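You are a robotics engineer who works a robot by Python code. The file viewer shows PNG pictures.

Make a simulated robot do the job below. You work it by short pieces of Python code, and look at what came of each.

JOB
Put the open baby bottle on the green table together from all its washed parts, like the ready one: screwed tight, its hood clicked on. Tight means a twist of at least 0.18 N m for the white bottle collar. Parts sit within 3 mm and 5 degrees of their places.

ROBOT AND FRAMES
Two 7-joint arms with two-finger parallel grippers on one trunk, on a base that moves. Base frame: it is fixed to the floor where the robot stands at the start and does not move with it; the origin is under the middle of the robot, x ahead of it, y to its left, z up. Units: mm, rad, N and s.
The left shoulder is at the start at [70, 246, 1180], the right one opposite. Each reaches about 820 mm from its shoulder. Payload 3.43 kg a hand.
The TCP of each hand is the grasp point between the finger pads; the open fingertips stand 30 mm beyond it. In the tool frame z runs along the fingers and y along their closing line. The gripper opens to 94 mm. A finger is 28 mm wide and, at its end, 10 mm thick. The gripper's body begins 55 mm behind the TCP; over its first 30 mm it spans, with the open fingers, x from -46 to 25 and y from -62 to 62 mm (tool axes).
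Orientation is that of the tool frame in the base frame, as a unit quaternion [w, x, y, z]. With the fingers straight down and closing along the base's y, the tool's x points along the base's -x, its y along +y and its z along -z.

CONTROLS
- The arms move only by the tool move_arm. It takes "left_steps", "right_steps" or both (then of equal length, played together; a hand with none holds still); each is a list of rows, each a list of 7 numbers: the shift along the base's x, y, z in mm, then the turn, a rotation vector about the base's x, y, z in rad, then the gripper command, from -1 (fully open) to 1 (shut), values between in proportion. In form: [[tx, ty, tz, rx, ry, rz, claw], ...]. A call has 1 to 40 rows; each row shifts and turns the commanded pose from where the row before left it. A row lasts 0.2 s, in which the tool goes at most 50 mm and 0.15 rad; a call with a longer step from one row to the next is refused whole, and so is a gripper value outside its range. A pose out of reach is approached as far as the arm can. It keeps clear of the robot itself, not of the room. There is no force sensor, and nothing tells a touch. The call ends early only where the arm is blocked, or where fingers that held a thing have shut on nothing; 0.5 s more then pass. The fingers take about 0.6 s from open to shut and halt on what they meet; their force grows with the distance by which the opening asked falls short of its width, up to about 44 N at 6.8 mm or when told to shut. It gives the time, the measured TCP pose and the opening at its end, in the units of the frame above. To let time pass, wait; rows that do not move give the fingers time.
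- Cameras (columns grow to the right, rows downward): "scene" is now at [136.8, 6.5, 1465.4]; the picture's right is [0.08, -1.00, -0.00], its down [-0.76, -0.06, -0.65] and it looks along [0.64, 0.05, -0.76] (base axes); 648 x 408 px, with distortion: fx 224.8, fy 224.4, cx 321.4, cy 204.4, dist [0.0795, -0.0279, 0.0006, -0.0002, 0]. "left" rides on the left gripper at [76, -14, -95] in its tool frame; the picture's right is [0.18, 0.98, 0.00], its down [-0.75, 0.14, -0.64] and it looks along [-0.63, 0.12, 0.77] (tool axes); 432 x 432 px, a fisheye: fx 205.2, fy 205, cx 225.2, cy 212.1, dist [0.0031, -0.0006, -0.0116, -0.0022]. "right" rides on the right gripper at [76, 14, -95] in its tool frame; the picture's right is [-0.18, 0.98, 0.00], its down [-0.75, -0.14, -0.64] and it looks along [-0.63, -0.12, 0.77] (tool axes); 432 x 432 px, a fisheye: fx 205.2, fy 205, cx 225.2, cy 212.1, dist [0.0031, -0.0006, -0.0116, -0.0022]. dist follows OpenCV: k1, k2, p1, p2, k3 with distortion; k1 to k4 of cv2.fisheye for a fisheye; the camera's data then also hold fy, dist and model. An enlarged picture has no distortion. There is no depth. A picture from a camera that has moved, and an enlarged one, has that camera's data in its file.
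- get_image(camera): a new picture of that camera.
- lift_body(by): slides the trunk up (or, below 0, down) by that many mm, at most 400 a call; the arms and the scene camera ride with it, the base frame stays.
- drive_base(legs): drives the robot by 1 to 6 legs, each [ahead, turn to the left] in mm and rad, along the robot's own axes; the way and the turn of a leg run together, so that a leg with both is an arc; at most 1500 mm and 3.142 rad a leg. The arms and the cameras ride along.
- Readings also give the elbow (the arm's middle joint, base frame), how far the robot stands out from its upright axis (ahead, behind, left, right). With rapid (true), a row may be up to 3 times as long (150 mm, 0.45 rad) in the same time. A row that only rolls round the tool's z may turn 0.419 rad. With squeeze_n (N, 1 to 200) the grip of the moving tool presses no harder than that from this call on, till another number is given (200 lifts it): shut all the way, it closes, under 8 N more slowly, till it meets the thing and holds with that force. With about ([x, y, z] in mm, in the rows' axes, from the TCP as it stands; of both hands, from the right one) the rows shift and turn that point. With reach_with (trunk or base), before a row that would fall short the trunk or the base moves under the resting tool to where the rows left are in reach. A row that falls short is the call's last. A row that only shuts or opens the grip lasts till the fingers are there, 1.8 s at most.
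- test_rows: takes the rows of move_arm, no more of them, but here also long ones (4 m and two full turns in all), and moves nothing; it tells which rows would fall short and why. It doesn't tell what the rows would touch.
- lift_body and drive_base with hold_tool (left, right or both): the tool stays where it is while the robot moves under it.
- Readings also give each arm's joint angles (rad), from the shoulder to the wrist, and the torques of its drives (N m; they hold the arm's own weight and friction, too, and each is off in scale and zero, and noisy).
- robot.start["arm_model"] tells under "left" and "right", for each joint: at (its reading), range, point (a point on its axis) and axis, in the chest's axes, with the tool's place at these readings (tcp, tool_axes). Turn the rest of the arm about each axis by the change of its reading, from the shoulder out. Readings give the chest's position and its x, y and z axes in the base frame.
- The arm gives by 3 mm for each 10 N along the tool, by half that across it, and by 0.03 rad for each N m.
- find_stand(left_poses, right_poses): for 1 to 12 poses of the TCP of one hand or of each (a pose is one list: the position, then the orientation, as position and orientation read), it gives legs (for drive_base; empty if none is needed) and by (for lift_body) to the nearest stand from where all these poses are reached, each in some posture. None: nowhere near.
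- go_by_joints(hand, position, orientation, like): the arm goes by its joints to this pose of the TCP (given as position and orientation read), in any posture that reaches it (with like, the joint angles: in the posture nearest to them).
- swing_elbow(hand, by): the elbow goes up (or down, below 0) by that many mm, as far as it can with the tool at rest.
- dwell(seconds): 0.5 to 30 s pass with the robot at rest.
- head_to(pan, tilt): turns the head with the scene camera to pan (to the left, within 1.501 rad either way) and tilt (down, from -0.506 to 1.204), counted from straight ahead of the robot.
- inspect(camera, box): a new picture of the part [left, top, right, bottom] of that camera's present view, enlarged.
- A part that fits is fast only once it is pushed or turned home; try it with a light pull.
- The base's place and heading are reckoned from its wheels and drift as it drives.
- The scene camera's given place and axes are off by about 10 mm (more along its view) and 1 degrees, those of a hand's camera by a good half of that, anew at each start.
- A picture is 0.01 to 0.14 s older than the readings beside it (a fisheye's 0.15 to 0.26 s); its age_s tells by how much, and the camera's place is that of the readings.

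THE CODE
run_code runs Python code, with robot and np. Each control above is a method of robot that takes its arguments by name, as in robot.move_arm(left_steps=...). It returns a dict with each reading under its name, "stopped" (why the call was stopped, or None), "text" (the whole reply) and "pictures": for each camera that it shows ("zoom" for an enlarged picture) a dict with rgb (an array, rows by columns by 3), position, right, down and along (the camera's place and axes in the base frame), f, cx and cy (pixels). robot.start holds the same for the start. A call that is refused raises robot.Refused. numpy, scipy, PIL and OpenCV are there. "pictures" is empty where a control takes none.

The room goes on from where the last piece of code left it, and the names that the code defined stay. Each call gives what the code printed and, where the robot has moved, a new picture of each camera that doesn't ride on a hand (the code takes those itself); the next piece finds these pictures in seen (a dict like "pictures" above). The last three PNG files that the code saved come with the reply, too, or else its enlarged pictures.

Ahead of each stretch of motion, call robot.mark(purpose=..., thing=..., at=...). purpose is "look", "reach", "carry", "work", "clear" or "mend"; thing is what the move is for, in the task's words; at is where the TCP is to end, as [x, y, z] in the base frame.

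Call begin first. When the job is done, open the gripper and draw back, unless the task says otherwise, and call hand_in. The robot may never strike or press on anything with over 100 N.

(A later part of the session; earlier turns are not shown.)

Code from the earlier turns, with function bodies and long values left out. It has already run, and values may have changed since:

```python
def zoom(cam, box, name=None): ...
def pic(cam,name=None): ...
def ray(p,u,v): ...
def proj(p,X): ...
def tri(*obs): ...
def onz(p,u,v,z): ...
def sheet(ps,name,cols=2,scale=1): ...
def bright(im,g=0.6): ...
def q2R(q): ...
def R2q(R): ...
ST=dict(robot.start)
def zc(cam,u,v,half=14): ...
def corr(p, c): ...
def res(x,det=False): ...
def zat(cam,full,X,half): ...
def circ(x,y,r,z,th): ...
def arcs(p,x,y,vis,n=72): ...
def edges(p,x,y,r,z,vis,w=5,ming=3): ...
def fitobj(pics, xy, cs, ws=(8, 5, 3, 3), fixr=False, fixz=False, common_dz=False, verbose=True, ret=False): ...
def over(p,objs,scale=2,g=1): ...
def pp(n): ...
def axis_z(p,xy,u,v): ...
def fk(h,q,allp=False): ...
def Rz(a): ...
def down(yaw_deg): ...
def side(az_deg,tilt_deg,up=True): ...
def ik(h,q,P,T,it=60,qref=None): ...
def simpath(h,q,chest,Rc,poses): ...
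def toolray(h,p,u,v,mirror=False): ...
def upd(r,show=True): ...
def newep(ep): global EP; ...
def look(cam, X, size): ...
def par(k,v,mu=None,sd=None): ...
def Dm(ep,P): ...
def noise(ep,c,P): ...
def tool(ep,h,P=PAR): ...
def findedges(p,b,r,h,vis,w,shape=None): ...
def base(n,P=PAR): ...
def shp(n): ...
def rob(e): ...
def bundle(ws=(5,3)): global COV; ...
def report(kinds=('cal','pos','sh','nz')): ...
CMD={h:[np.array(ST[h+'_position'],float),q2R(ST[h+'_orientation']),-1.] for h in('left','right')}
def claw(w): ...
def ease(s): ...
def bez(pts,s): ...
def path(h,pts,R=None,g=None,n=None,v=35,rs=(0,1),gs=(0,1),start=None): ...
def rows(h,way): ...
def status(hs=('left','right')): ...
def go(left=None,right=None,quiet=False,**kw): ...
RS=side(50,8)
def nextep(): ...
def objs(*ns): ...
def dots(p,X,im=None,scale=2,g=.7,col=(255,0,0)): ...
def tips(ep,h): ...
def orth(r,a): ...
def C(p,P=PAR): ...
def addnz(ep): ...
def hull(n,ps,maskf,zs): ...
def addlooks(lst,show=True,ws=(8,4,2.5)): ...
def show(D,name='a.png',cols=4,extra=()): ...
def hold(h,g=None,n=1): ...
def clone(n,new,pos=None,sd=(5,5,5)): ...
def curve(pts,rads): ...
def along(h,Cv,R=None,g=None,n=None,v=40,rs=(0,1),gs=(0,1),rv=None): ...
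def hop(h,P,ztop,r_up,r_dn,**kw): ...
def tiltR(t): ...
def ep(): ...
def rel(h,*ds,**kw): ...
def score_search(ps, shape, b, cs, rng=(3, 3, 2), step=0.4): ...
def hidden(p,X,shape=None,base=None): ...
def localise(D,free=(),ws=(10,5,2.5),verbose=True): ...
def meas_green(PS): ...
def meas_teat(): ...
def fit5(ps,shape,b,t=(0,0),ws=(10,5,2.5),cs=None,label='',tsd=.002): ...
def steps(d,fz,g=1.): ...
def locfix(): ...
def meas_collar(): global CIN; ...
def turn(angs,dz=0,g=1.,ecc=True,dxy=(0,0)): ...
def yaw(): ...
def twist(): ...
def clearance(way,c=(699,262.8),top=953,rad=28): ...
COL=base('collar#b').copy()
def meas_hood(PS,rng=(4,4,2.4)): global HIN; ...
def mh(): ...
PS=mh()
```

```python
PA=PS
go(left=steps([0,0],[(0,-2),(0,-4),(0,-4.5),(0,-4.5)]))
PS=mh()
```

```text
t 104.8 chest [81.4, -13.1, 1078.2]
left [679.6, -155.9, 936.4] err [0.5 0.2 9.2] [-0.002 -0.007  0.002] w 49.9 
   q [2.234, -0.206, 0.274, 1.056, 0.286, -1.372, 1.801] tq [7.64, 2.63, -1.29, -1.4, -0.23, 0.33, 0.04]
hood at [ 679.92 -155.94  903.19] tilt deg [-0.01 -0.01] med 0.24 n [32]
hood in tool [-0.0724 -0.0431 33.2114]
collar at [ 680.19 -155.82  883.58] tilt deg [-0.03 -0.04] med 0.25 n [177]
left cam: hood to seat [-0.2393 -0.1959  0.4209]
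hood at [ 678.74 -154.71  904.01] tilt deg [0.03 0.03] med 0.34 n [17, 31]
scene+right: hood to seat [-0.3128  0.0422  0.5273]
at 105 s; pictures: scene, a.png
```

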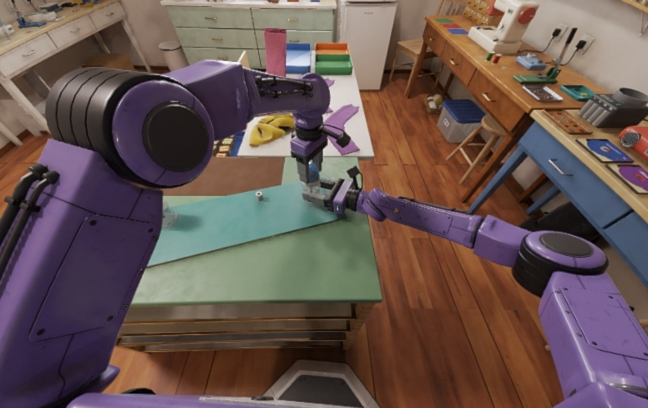

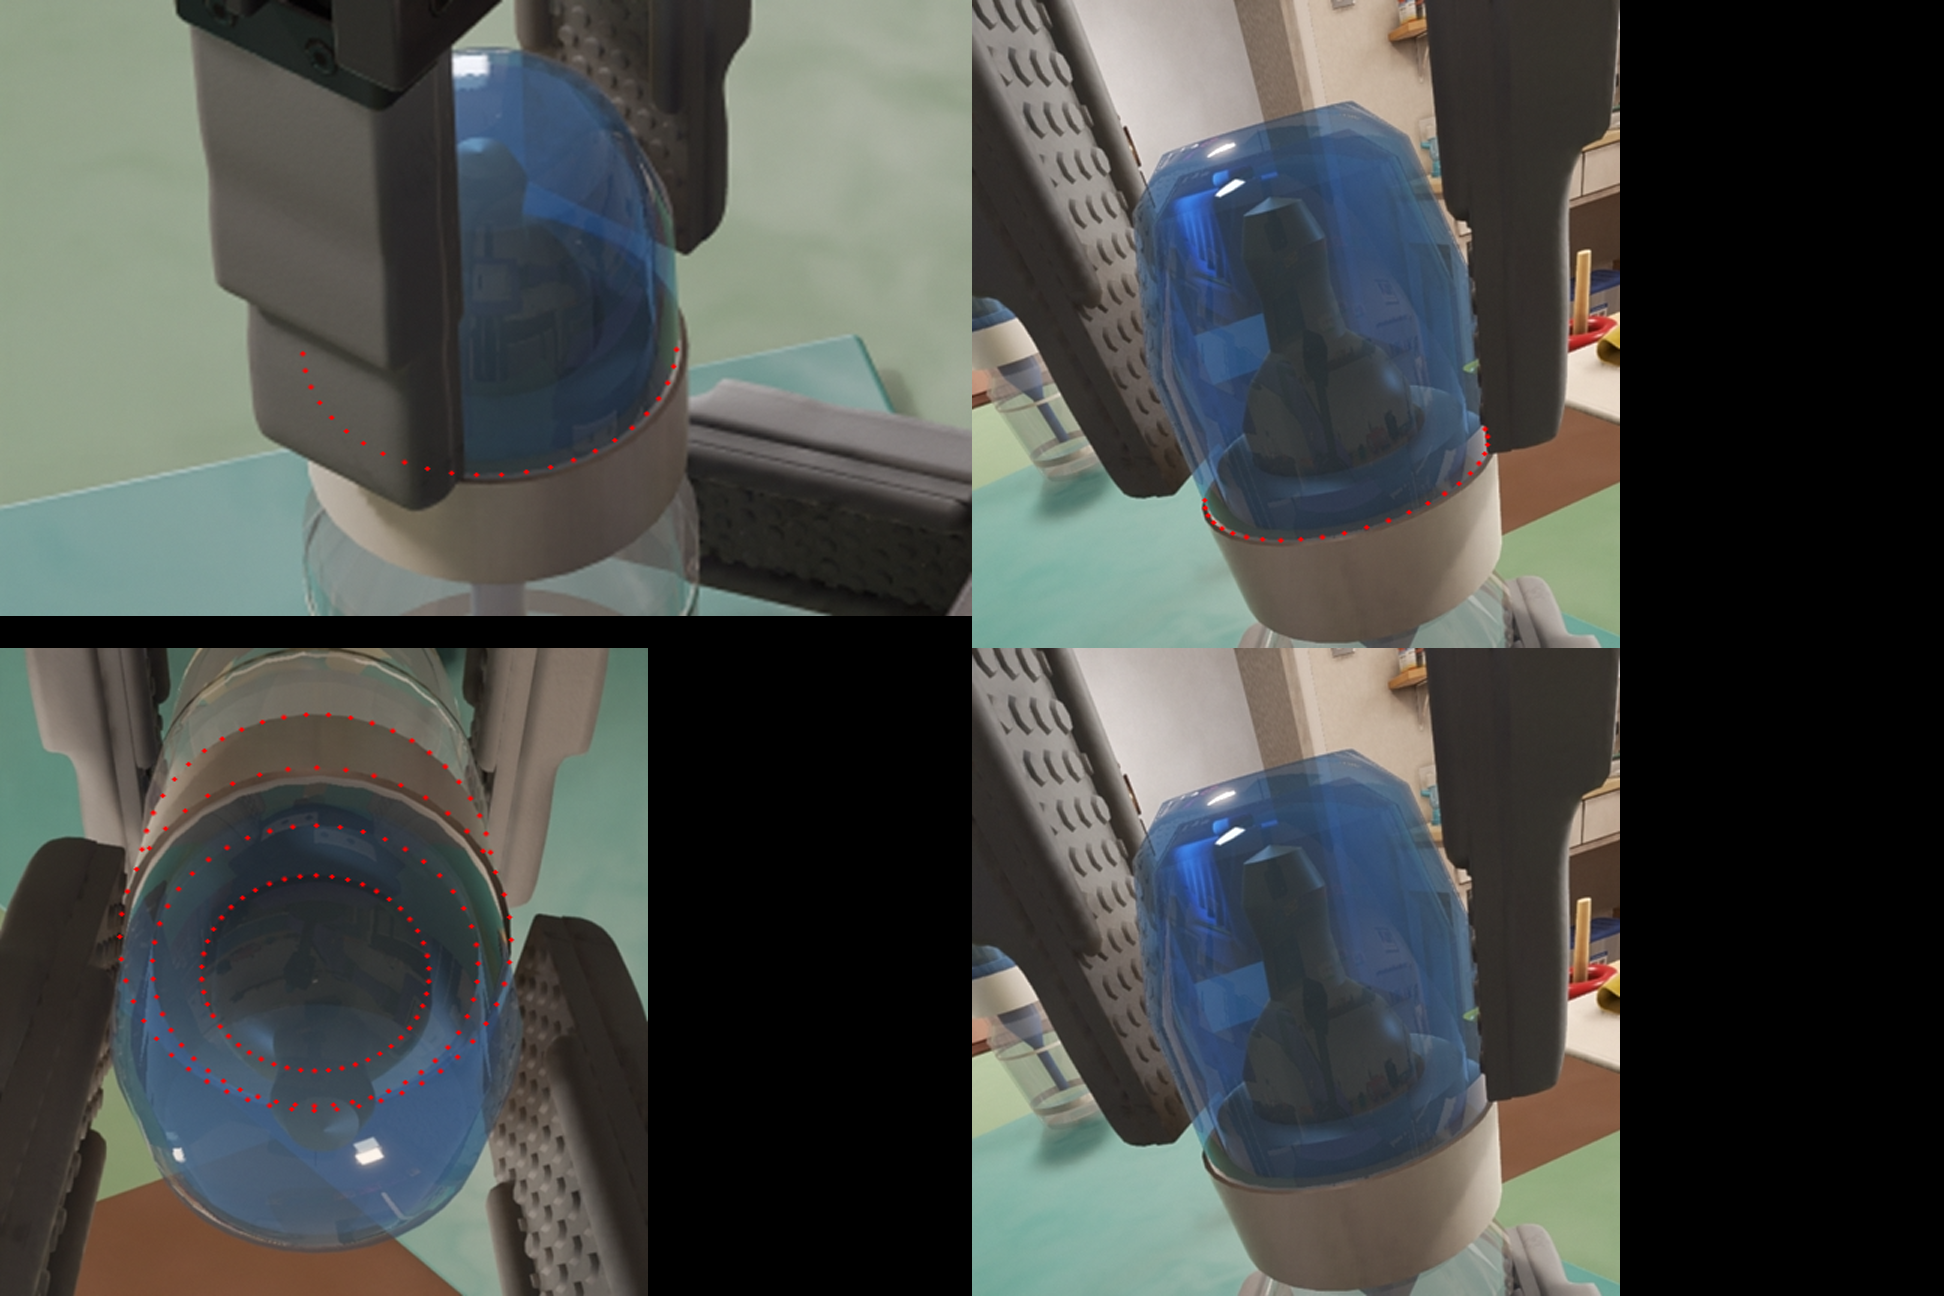

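```python
PB_=PS;print(CMD['left'][0])
dz=940.0-CMD['left'][0][2]
robot.mark(purpose='work',thing='hood',at=(CMD['left'][0]+[0,0,dz]).tolist())
go(left=steps([0,0],[(0,4),(0,8.5),(0,dz-1.5),(0,dz),(0,dz),(0,dz)]));status(['right'])
PS=mh()
sheet([PA['right'],PB_['right'],PS['right']],'b.png',3,1.5)
```

```text
[ 679.0938 -156.0599  927.1807]
t 106.1 chest [83.5, -14.1, 1078.5]
left [679.5, -154.2, 938.5] err [ 0.4  1.9 -1.5] [ 0.    -0.006  0.006] w 49.9 
   q [2.244, -0.208, 0.274, 1.065, 0.288, -1.374, 1.805] tq [17.45, 4.77, 0.27, -7.6, -0.03, -0.23, -0.02]
right [668.1, -168.0, 854.0] err [ 0.2 -0.4 -0.4] [ 0.001 -0.003 -0.   ] w 54.5 
   q [1.295, 0.496, 1.386, 1.37, 0.55, -0.403, 0.967] tq [15.89, 0.38, 4.66, 0.75, 0.19, -0.06, 0.05]
hood at [ 679.05 -155.38  907.63] tilt deg [-0.   -0.01] med 0.22 n [32]
hood in tool [-0.0146 -0.0491 33.0694]
collar at [ 679.34 -155.21  887.9 ] tilt deg [-0.   -0.07] med 0.25 n [176]
left cam: hood to seat [-0.2164 -0.2056  0.3968]
hood at [ 679.01 -154.43  903.46] tilt deg [-0.01  0.02] med 0.31 n [13, 31]
scene+right: hood to seat [-0.0442  0.3254 -0.024 ]
at 106 s; pictures: scene, a.png, b.png
```

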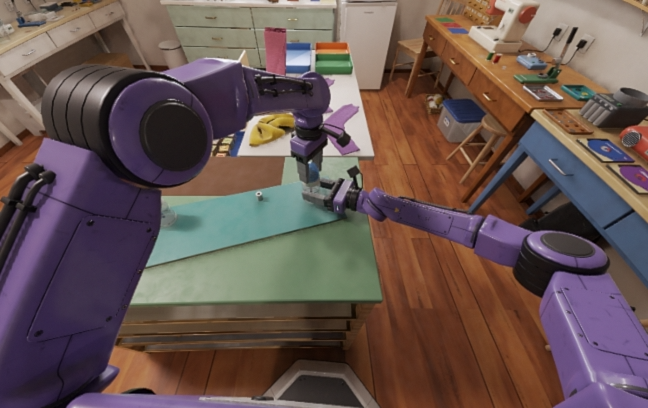

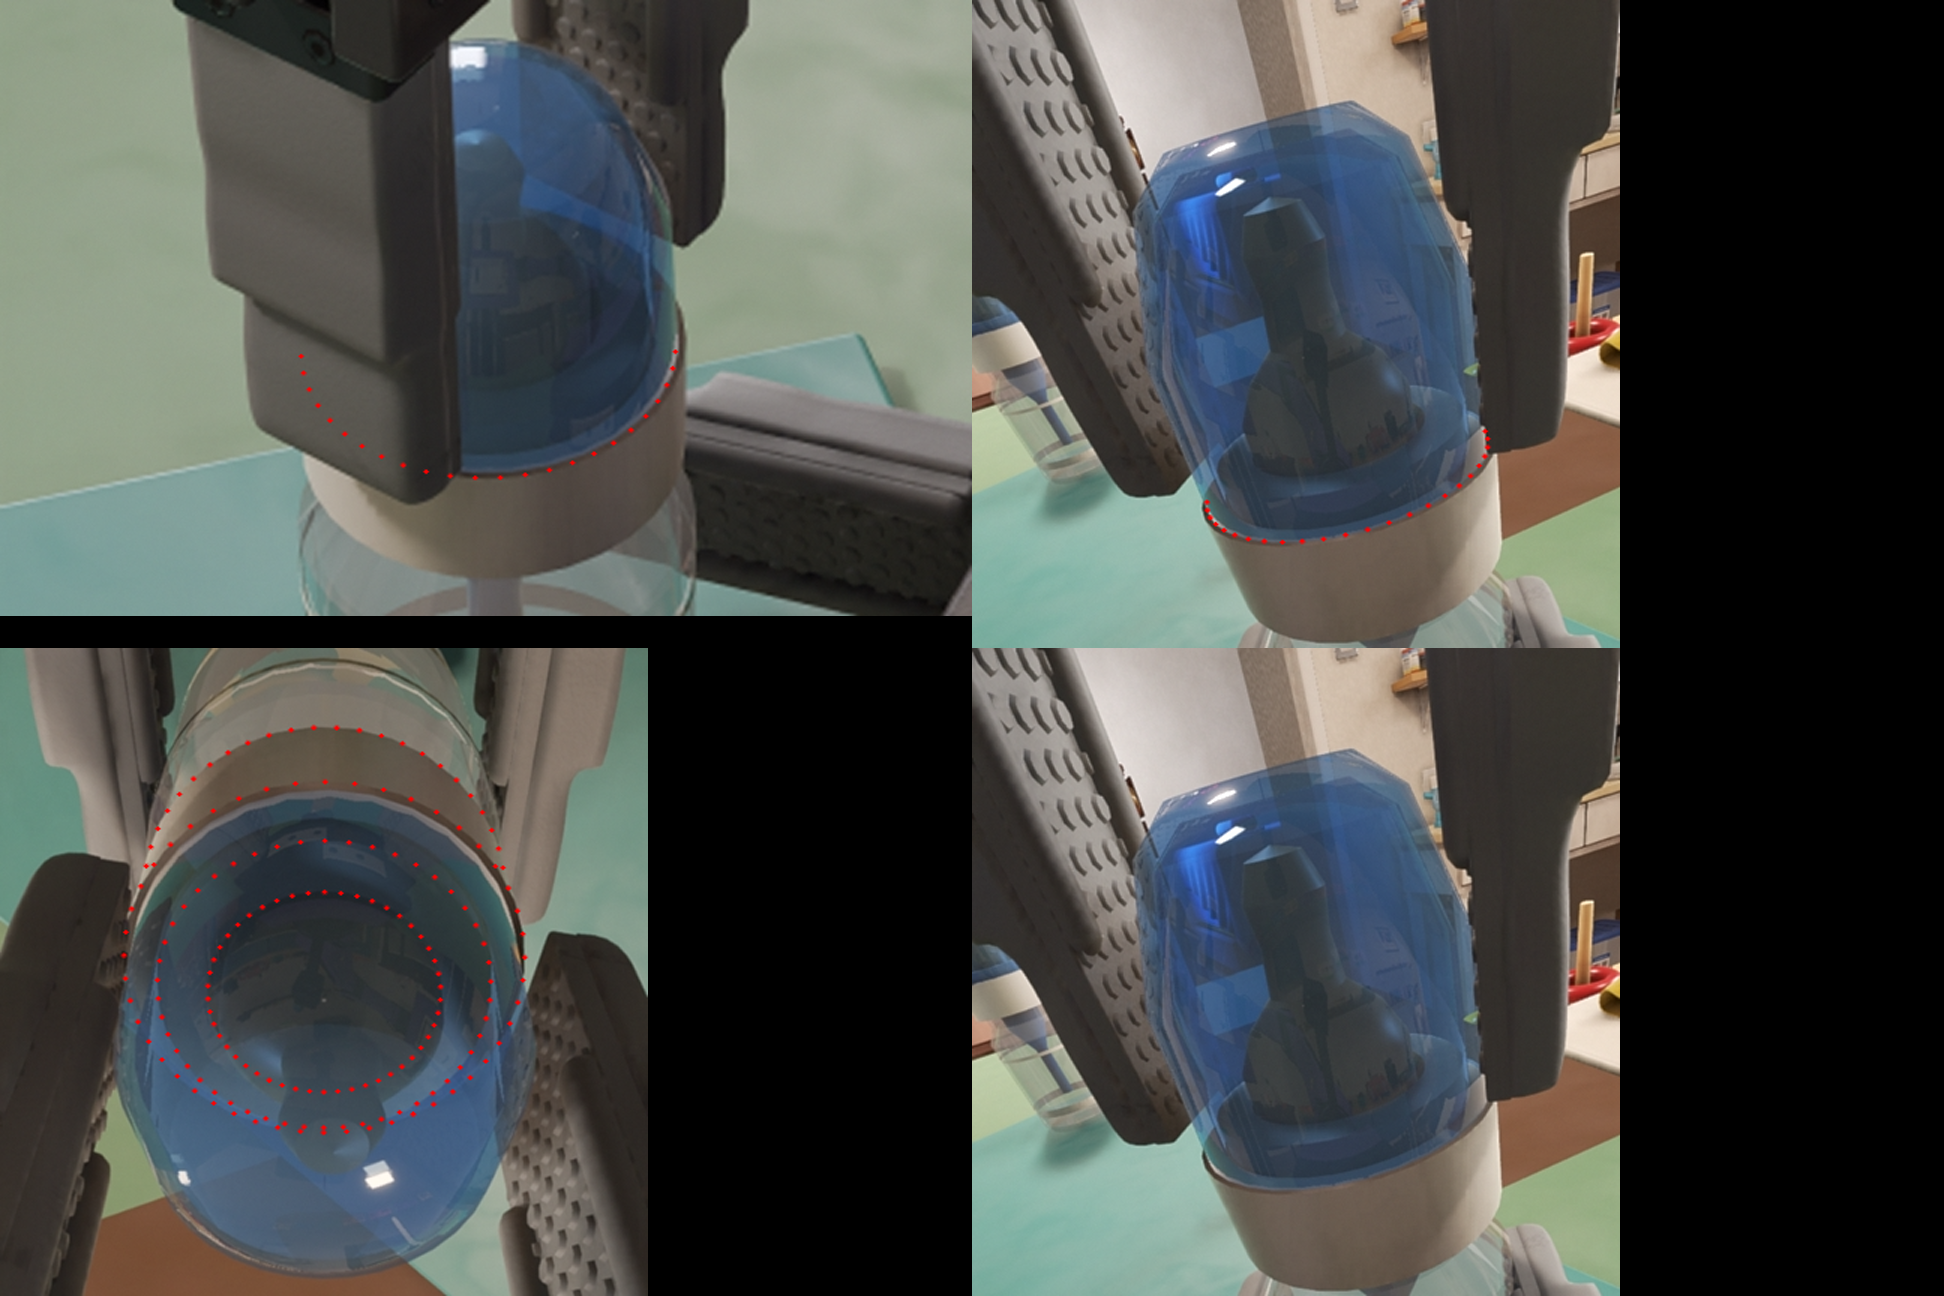

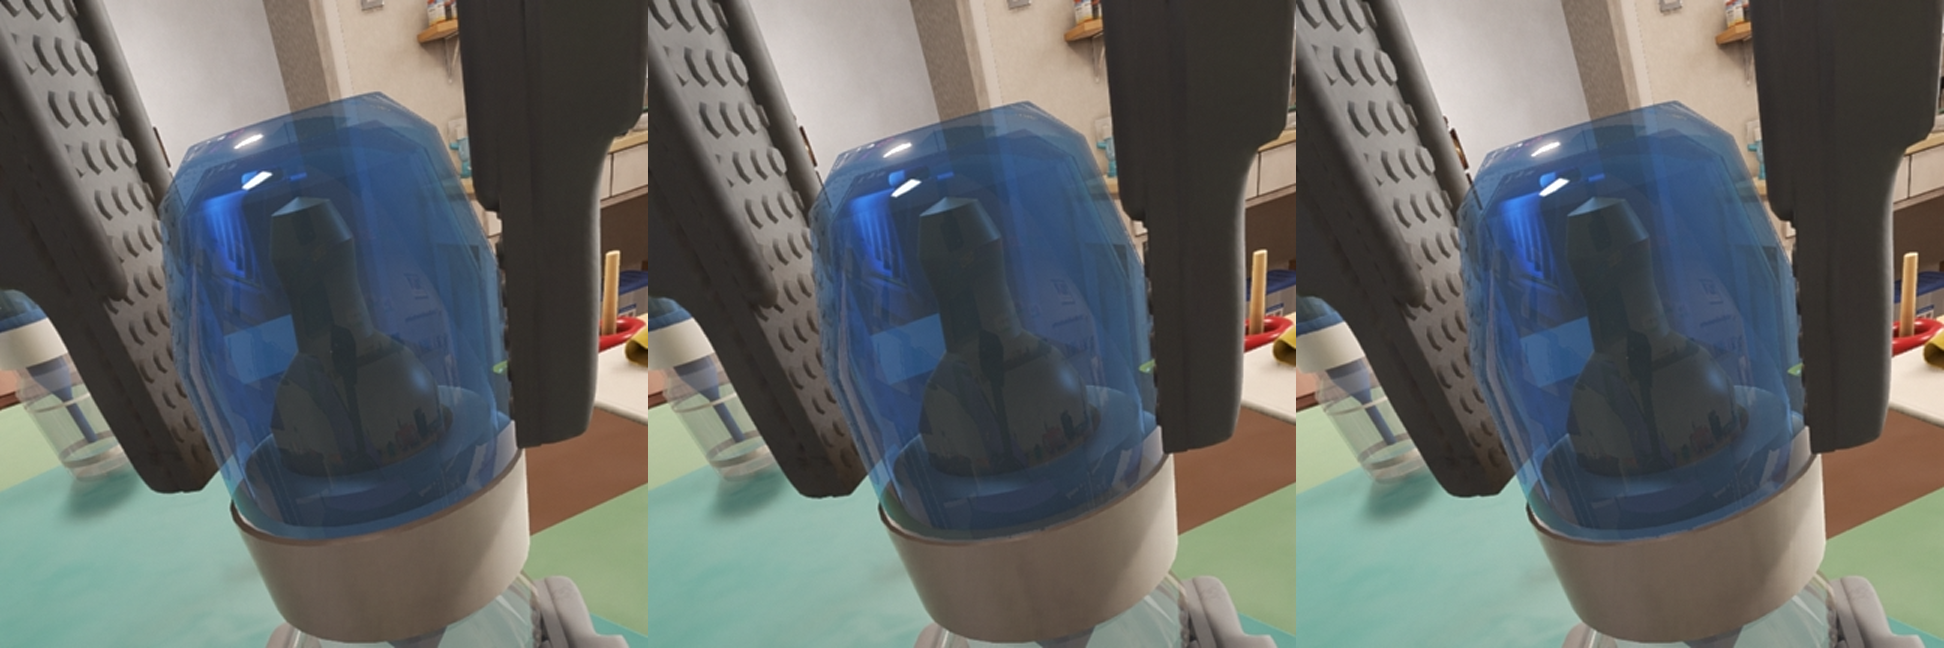

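```python
P0,R0_,_=CMD['left']
endL=np.array([620,-40,1060.]);endR=CMD['right'][0]-115*RS[:,2]+[0,0,25]
robot.mark(purpose='clear',thing='assembled baby bottle',at=endL.tolist())
go(left=[[P0-[0,0,2.7],R0_,1.],[P0-[0,0,2.7],R0_,claw(80)]],quiet=True)
go(right=hold('right',-1.),quiet=True);print(ST['left_gripper_width'],ST['right_gripper_width'])
P0=CMD['left'][0]
wl=along('left',curve([P0,[*P0[:2],1045],endL],[(55,90)]),g=-1.,gs=(.3,.6),n=11)
P1=CMD['right'][0]
wr=path('right',[P1-70*RS[:,2],endR],n=11)
go(left=wl+[wl[-1]],right=wr+[wr[-1]])
ep();D=addlooks([('scene','peg',13,25),('right','peg',13,25)]);localise(D,ws=(8,4,2))
F=[look('scene',[*COL[:2],880],80),look('scene',[699,262.8,880],80),look('right',[*COL[:2],880],78),look('right',[699,262.8,880],78)]
sheet(F,'a.png',2,1.5)
cs2=[[26.49,19,[(-85,85)]],[26.47,0,[(-85,85)]],[21.48,24,[(-85,85)]]]
for nm,b in(('new',COL),('ready',np.array([699,262.8,884.5]))):
    ps=[look(c,b+[0,0,25],45) for c in('scene','right')]
    b=score_search(ps,'collar',b,cs2,rng=(4,4,2));x,ims=fit5(ps,'collar',b,cs=cs2,ws=(3,2),label=nm,tsd=.02);sheet(ims,nm+'.png',2,1.5)
```

```text
79.7 94.1
t 110.2 chest [83.2, -13.8, 1081.0]
left [621.6, -40.8, 1060.2] err [ 1.6 -0.8  0.2] [ 0.001 -0.002  0.006] w 92.0 
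   q [2.768, 0.007, 0.26, 1.573, 0.302, -1.435, 1.735] tq [12.04, 1.95, -0.02, -6.99, -0.03, -0.06, 0.1]
right [597.5, -254.3, 894.0] err [ 2.8  0.6 -1.4] [ 0.    -0.002  0.   ] w 94.1 
   q [1.41, 0.874, 1.321, 1.7, 0.483, -0.461, 1.075] tq [14.85, -0.44, 5.51, 1.17, 0.38, -0.56, 0.04]
   scene peg 69 0.23;   right peg 71 0.23;
right true [ 597.27 -254.31  893.38] true-cmd [ 2.6   0.56 -2.05] [ 0.0003 -0.0019  0.0002]
new at [ 679.15 -155.47  884.79] tilt deg [-0.34  0.08] med 0.46 n [86, 87]
ready at [699.06 262.7  885.06] tilt deg [-0.07 -0.37] med 0.45 n [85, 80]
at 110 s; pictures: scene, a.png, new.png, ready.png
```

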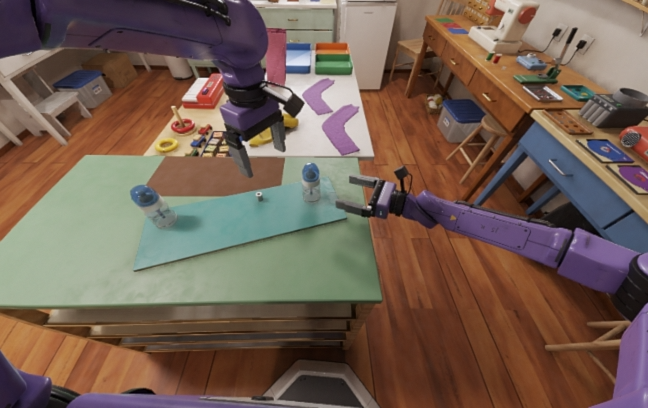

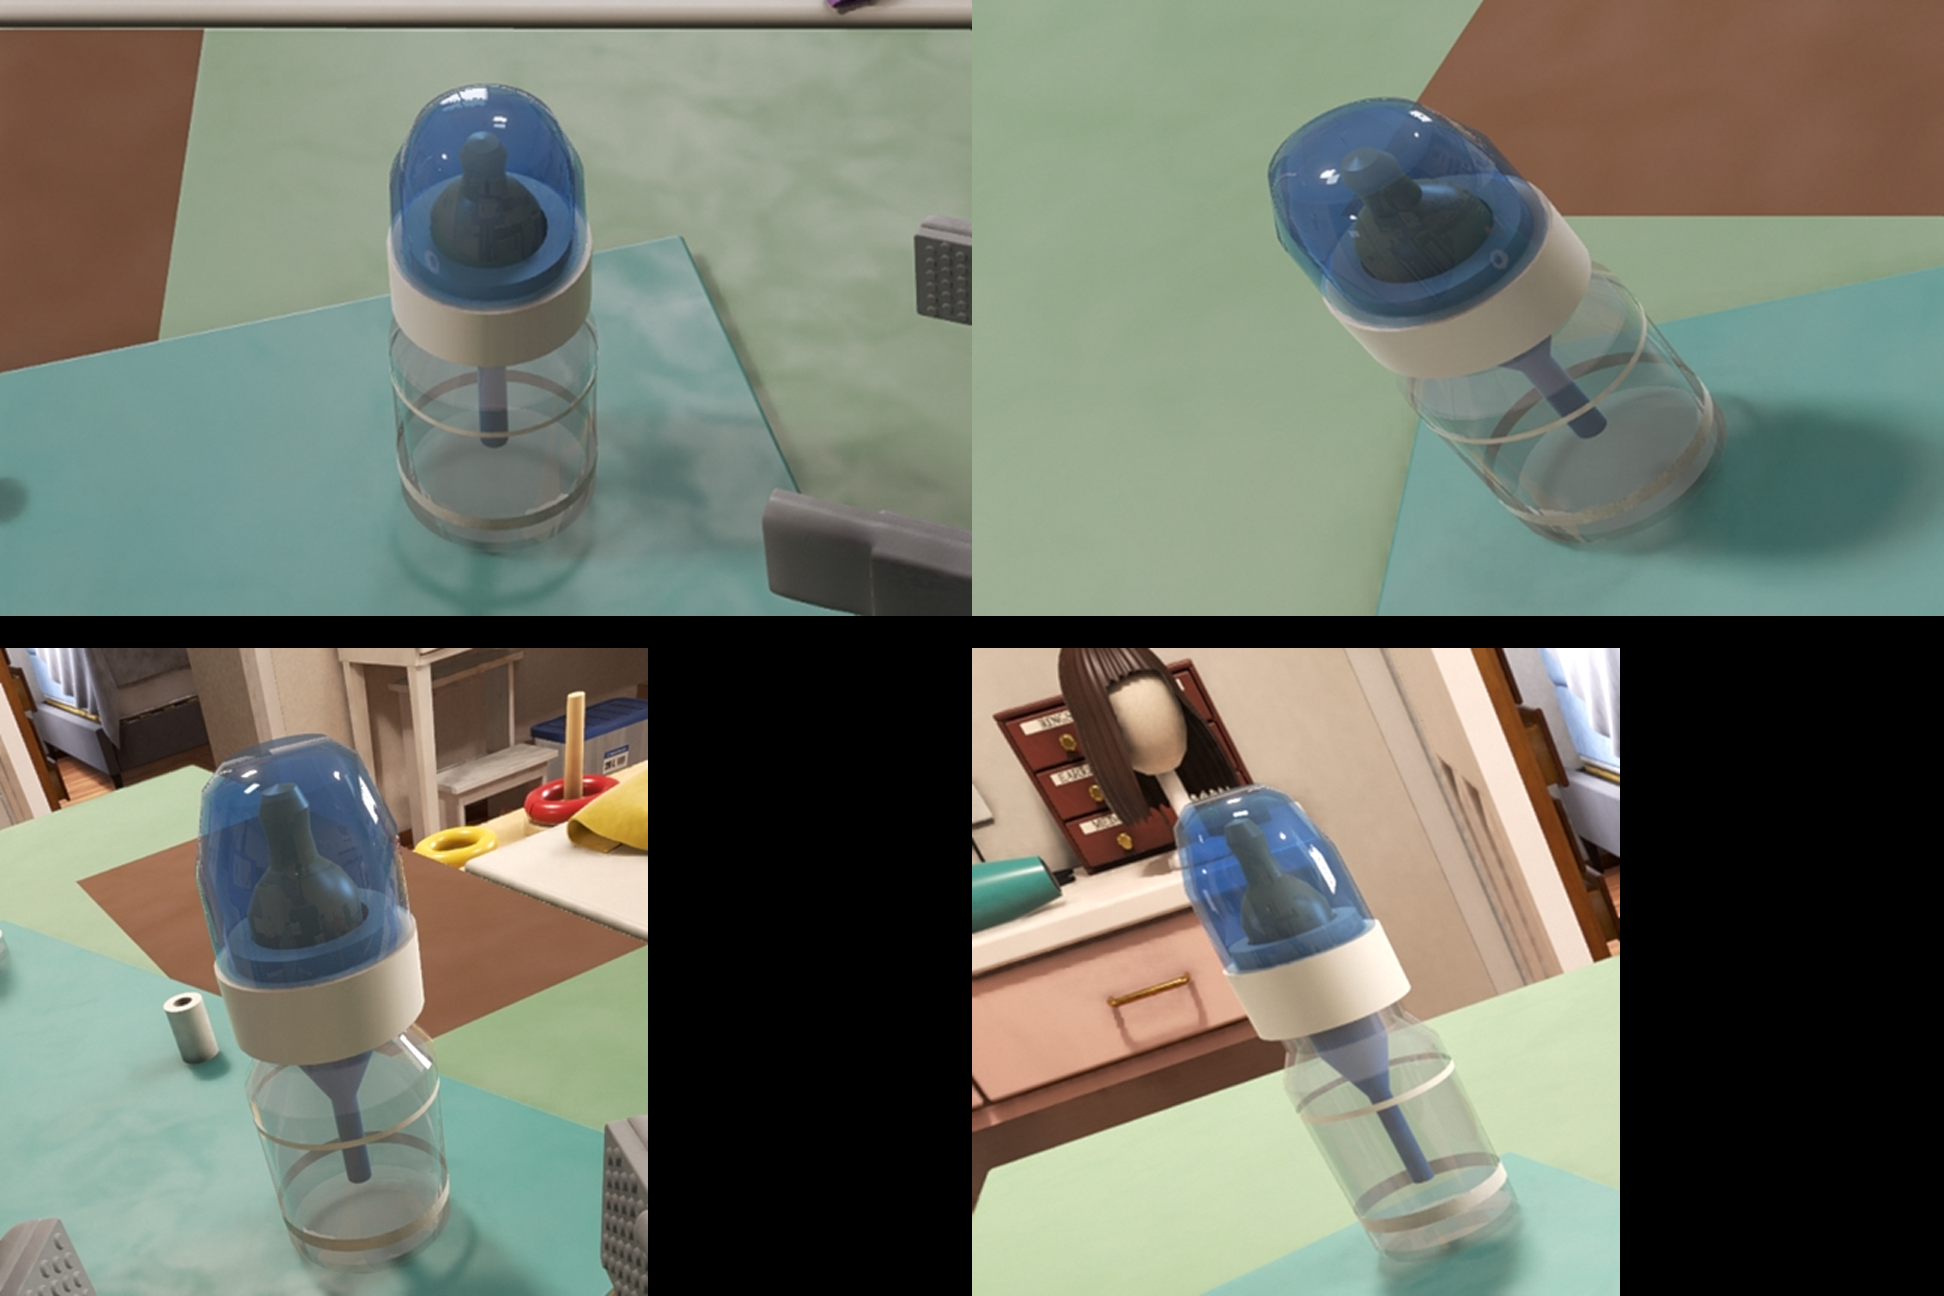

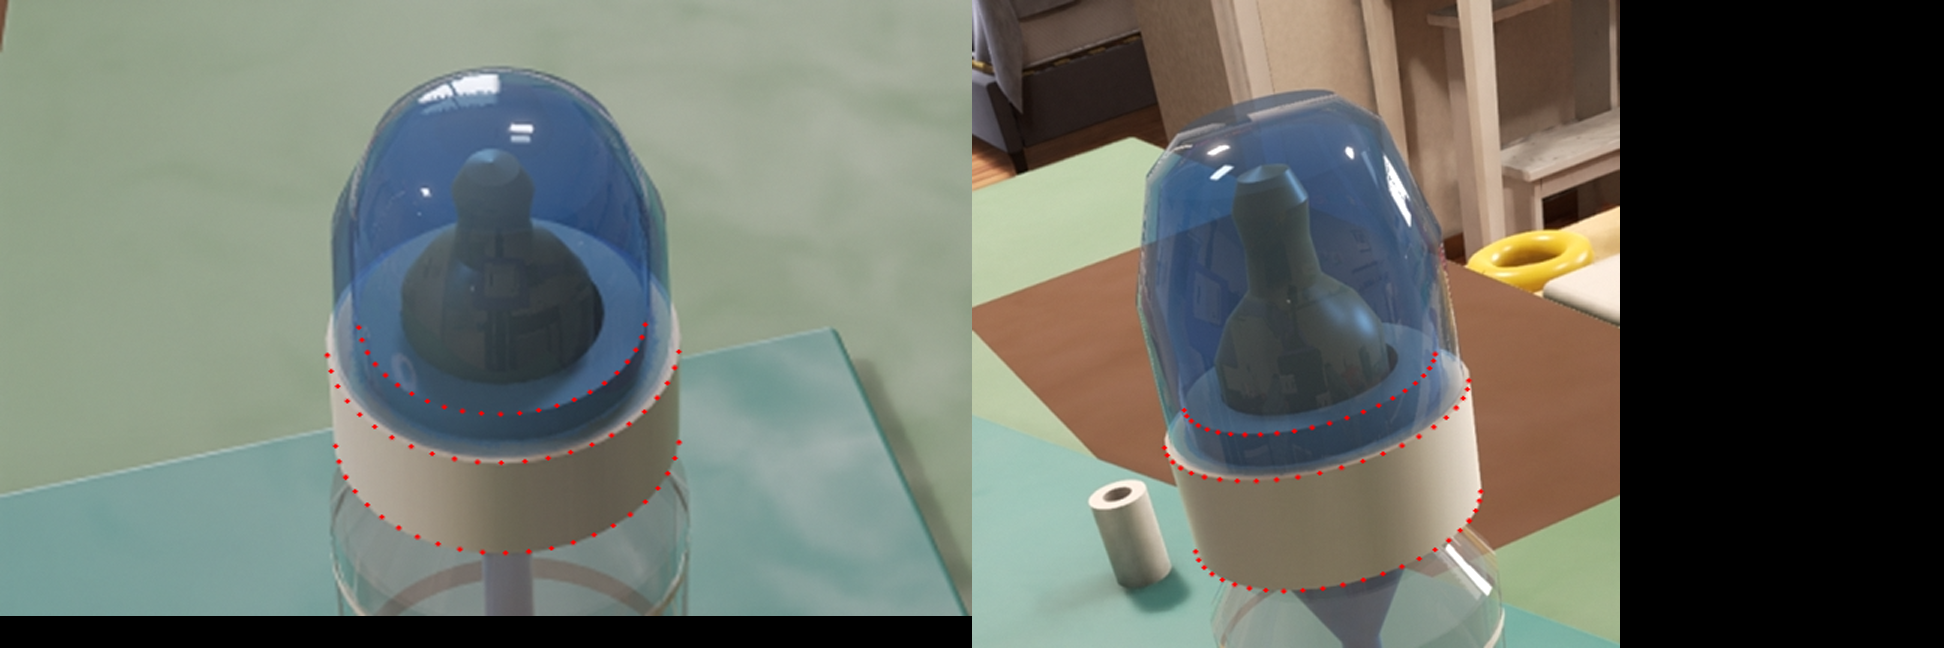

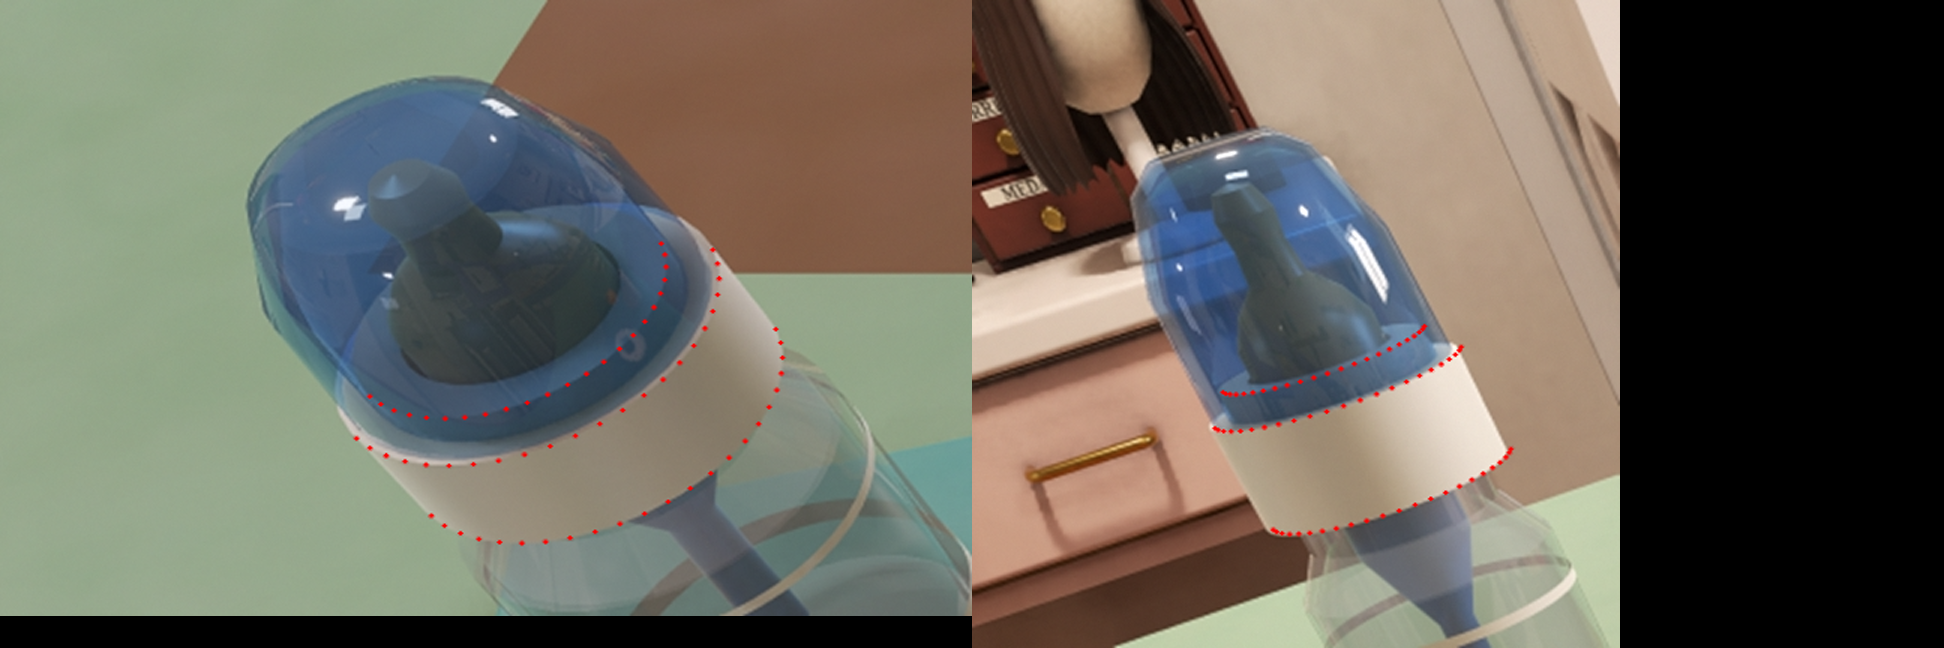

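Request:
hand_in()

```text
Handed in.
```

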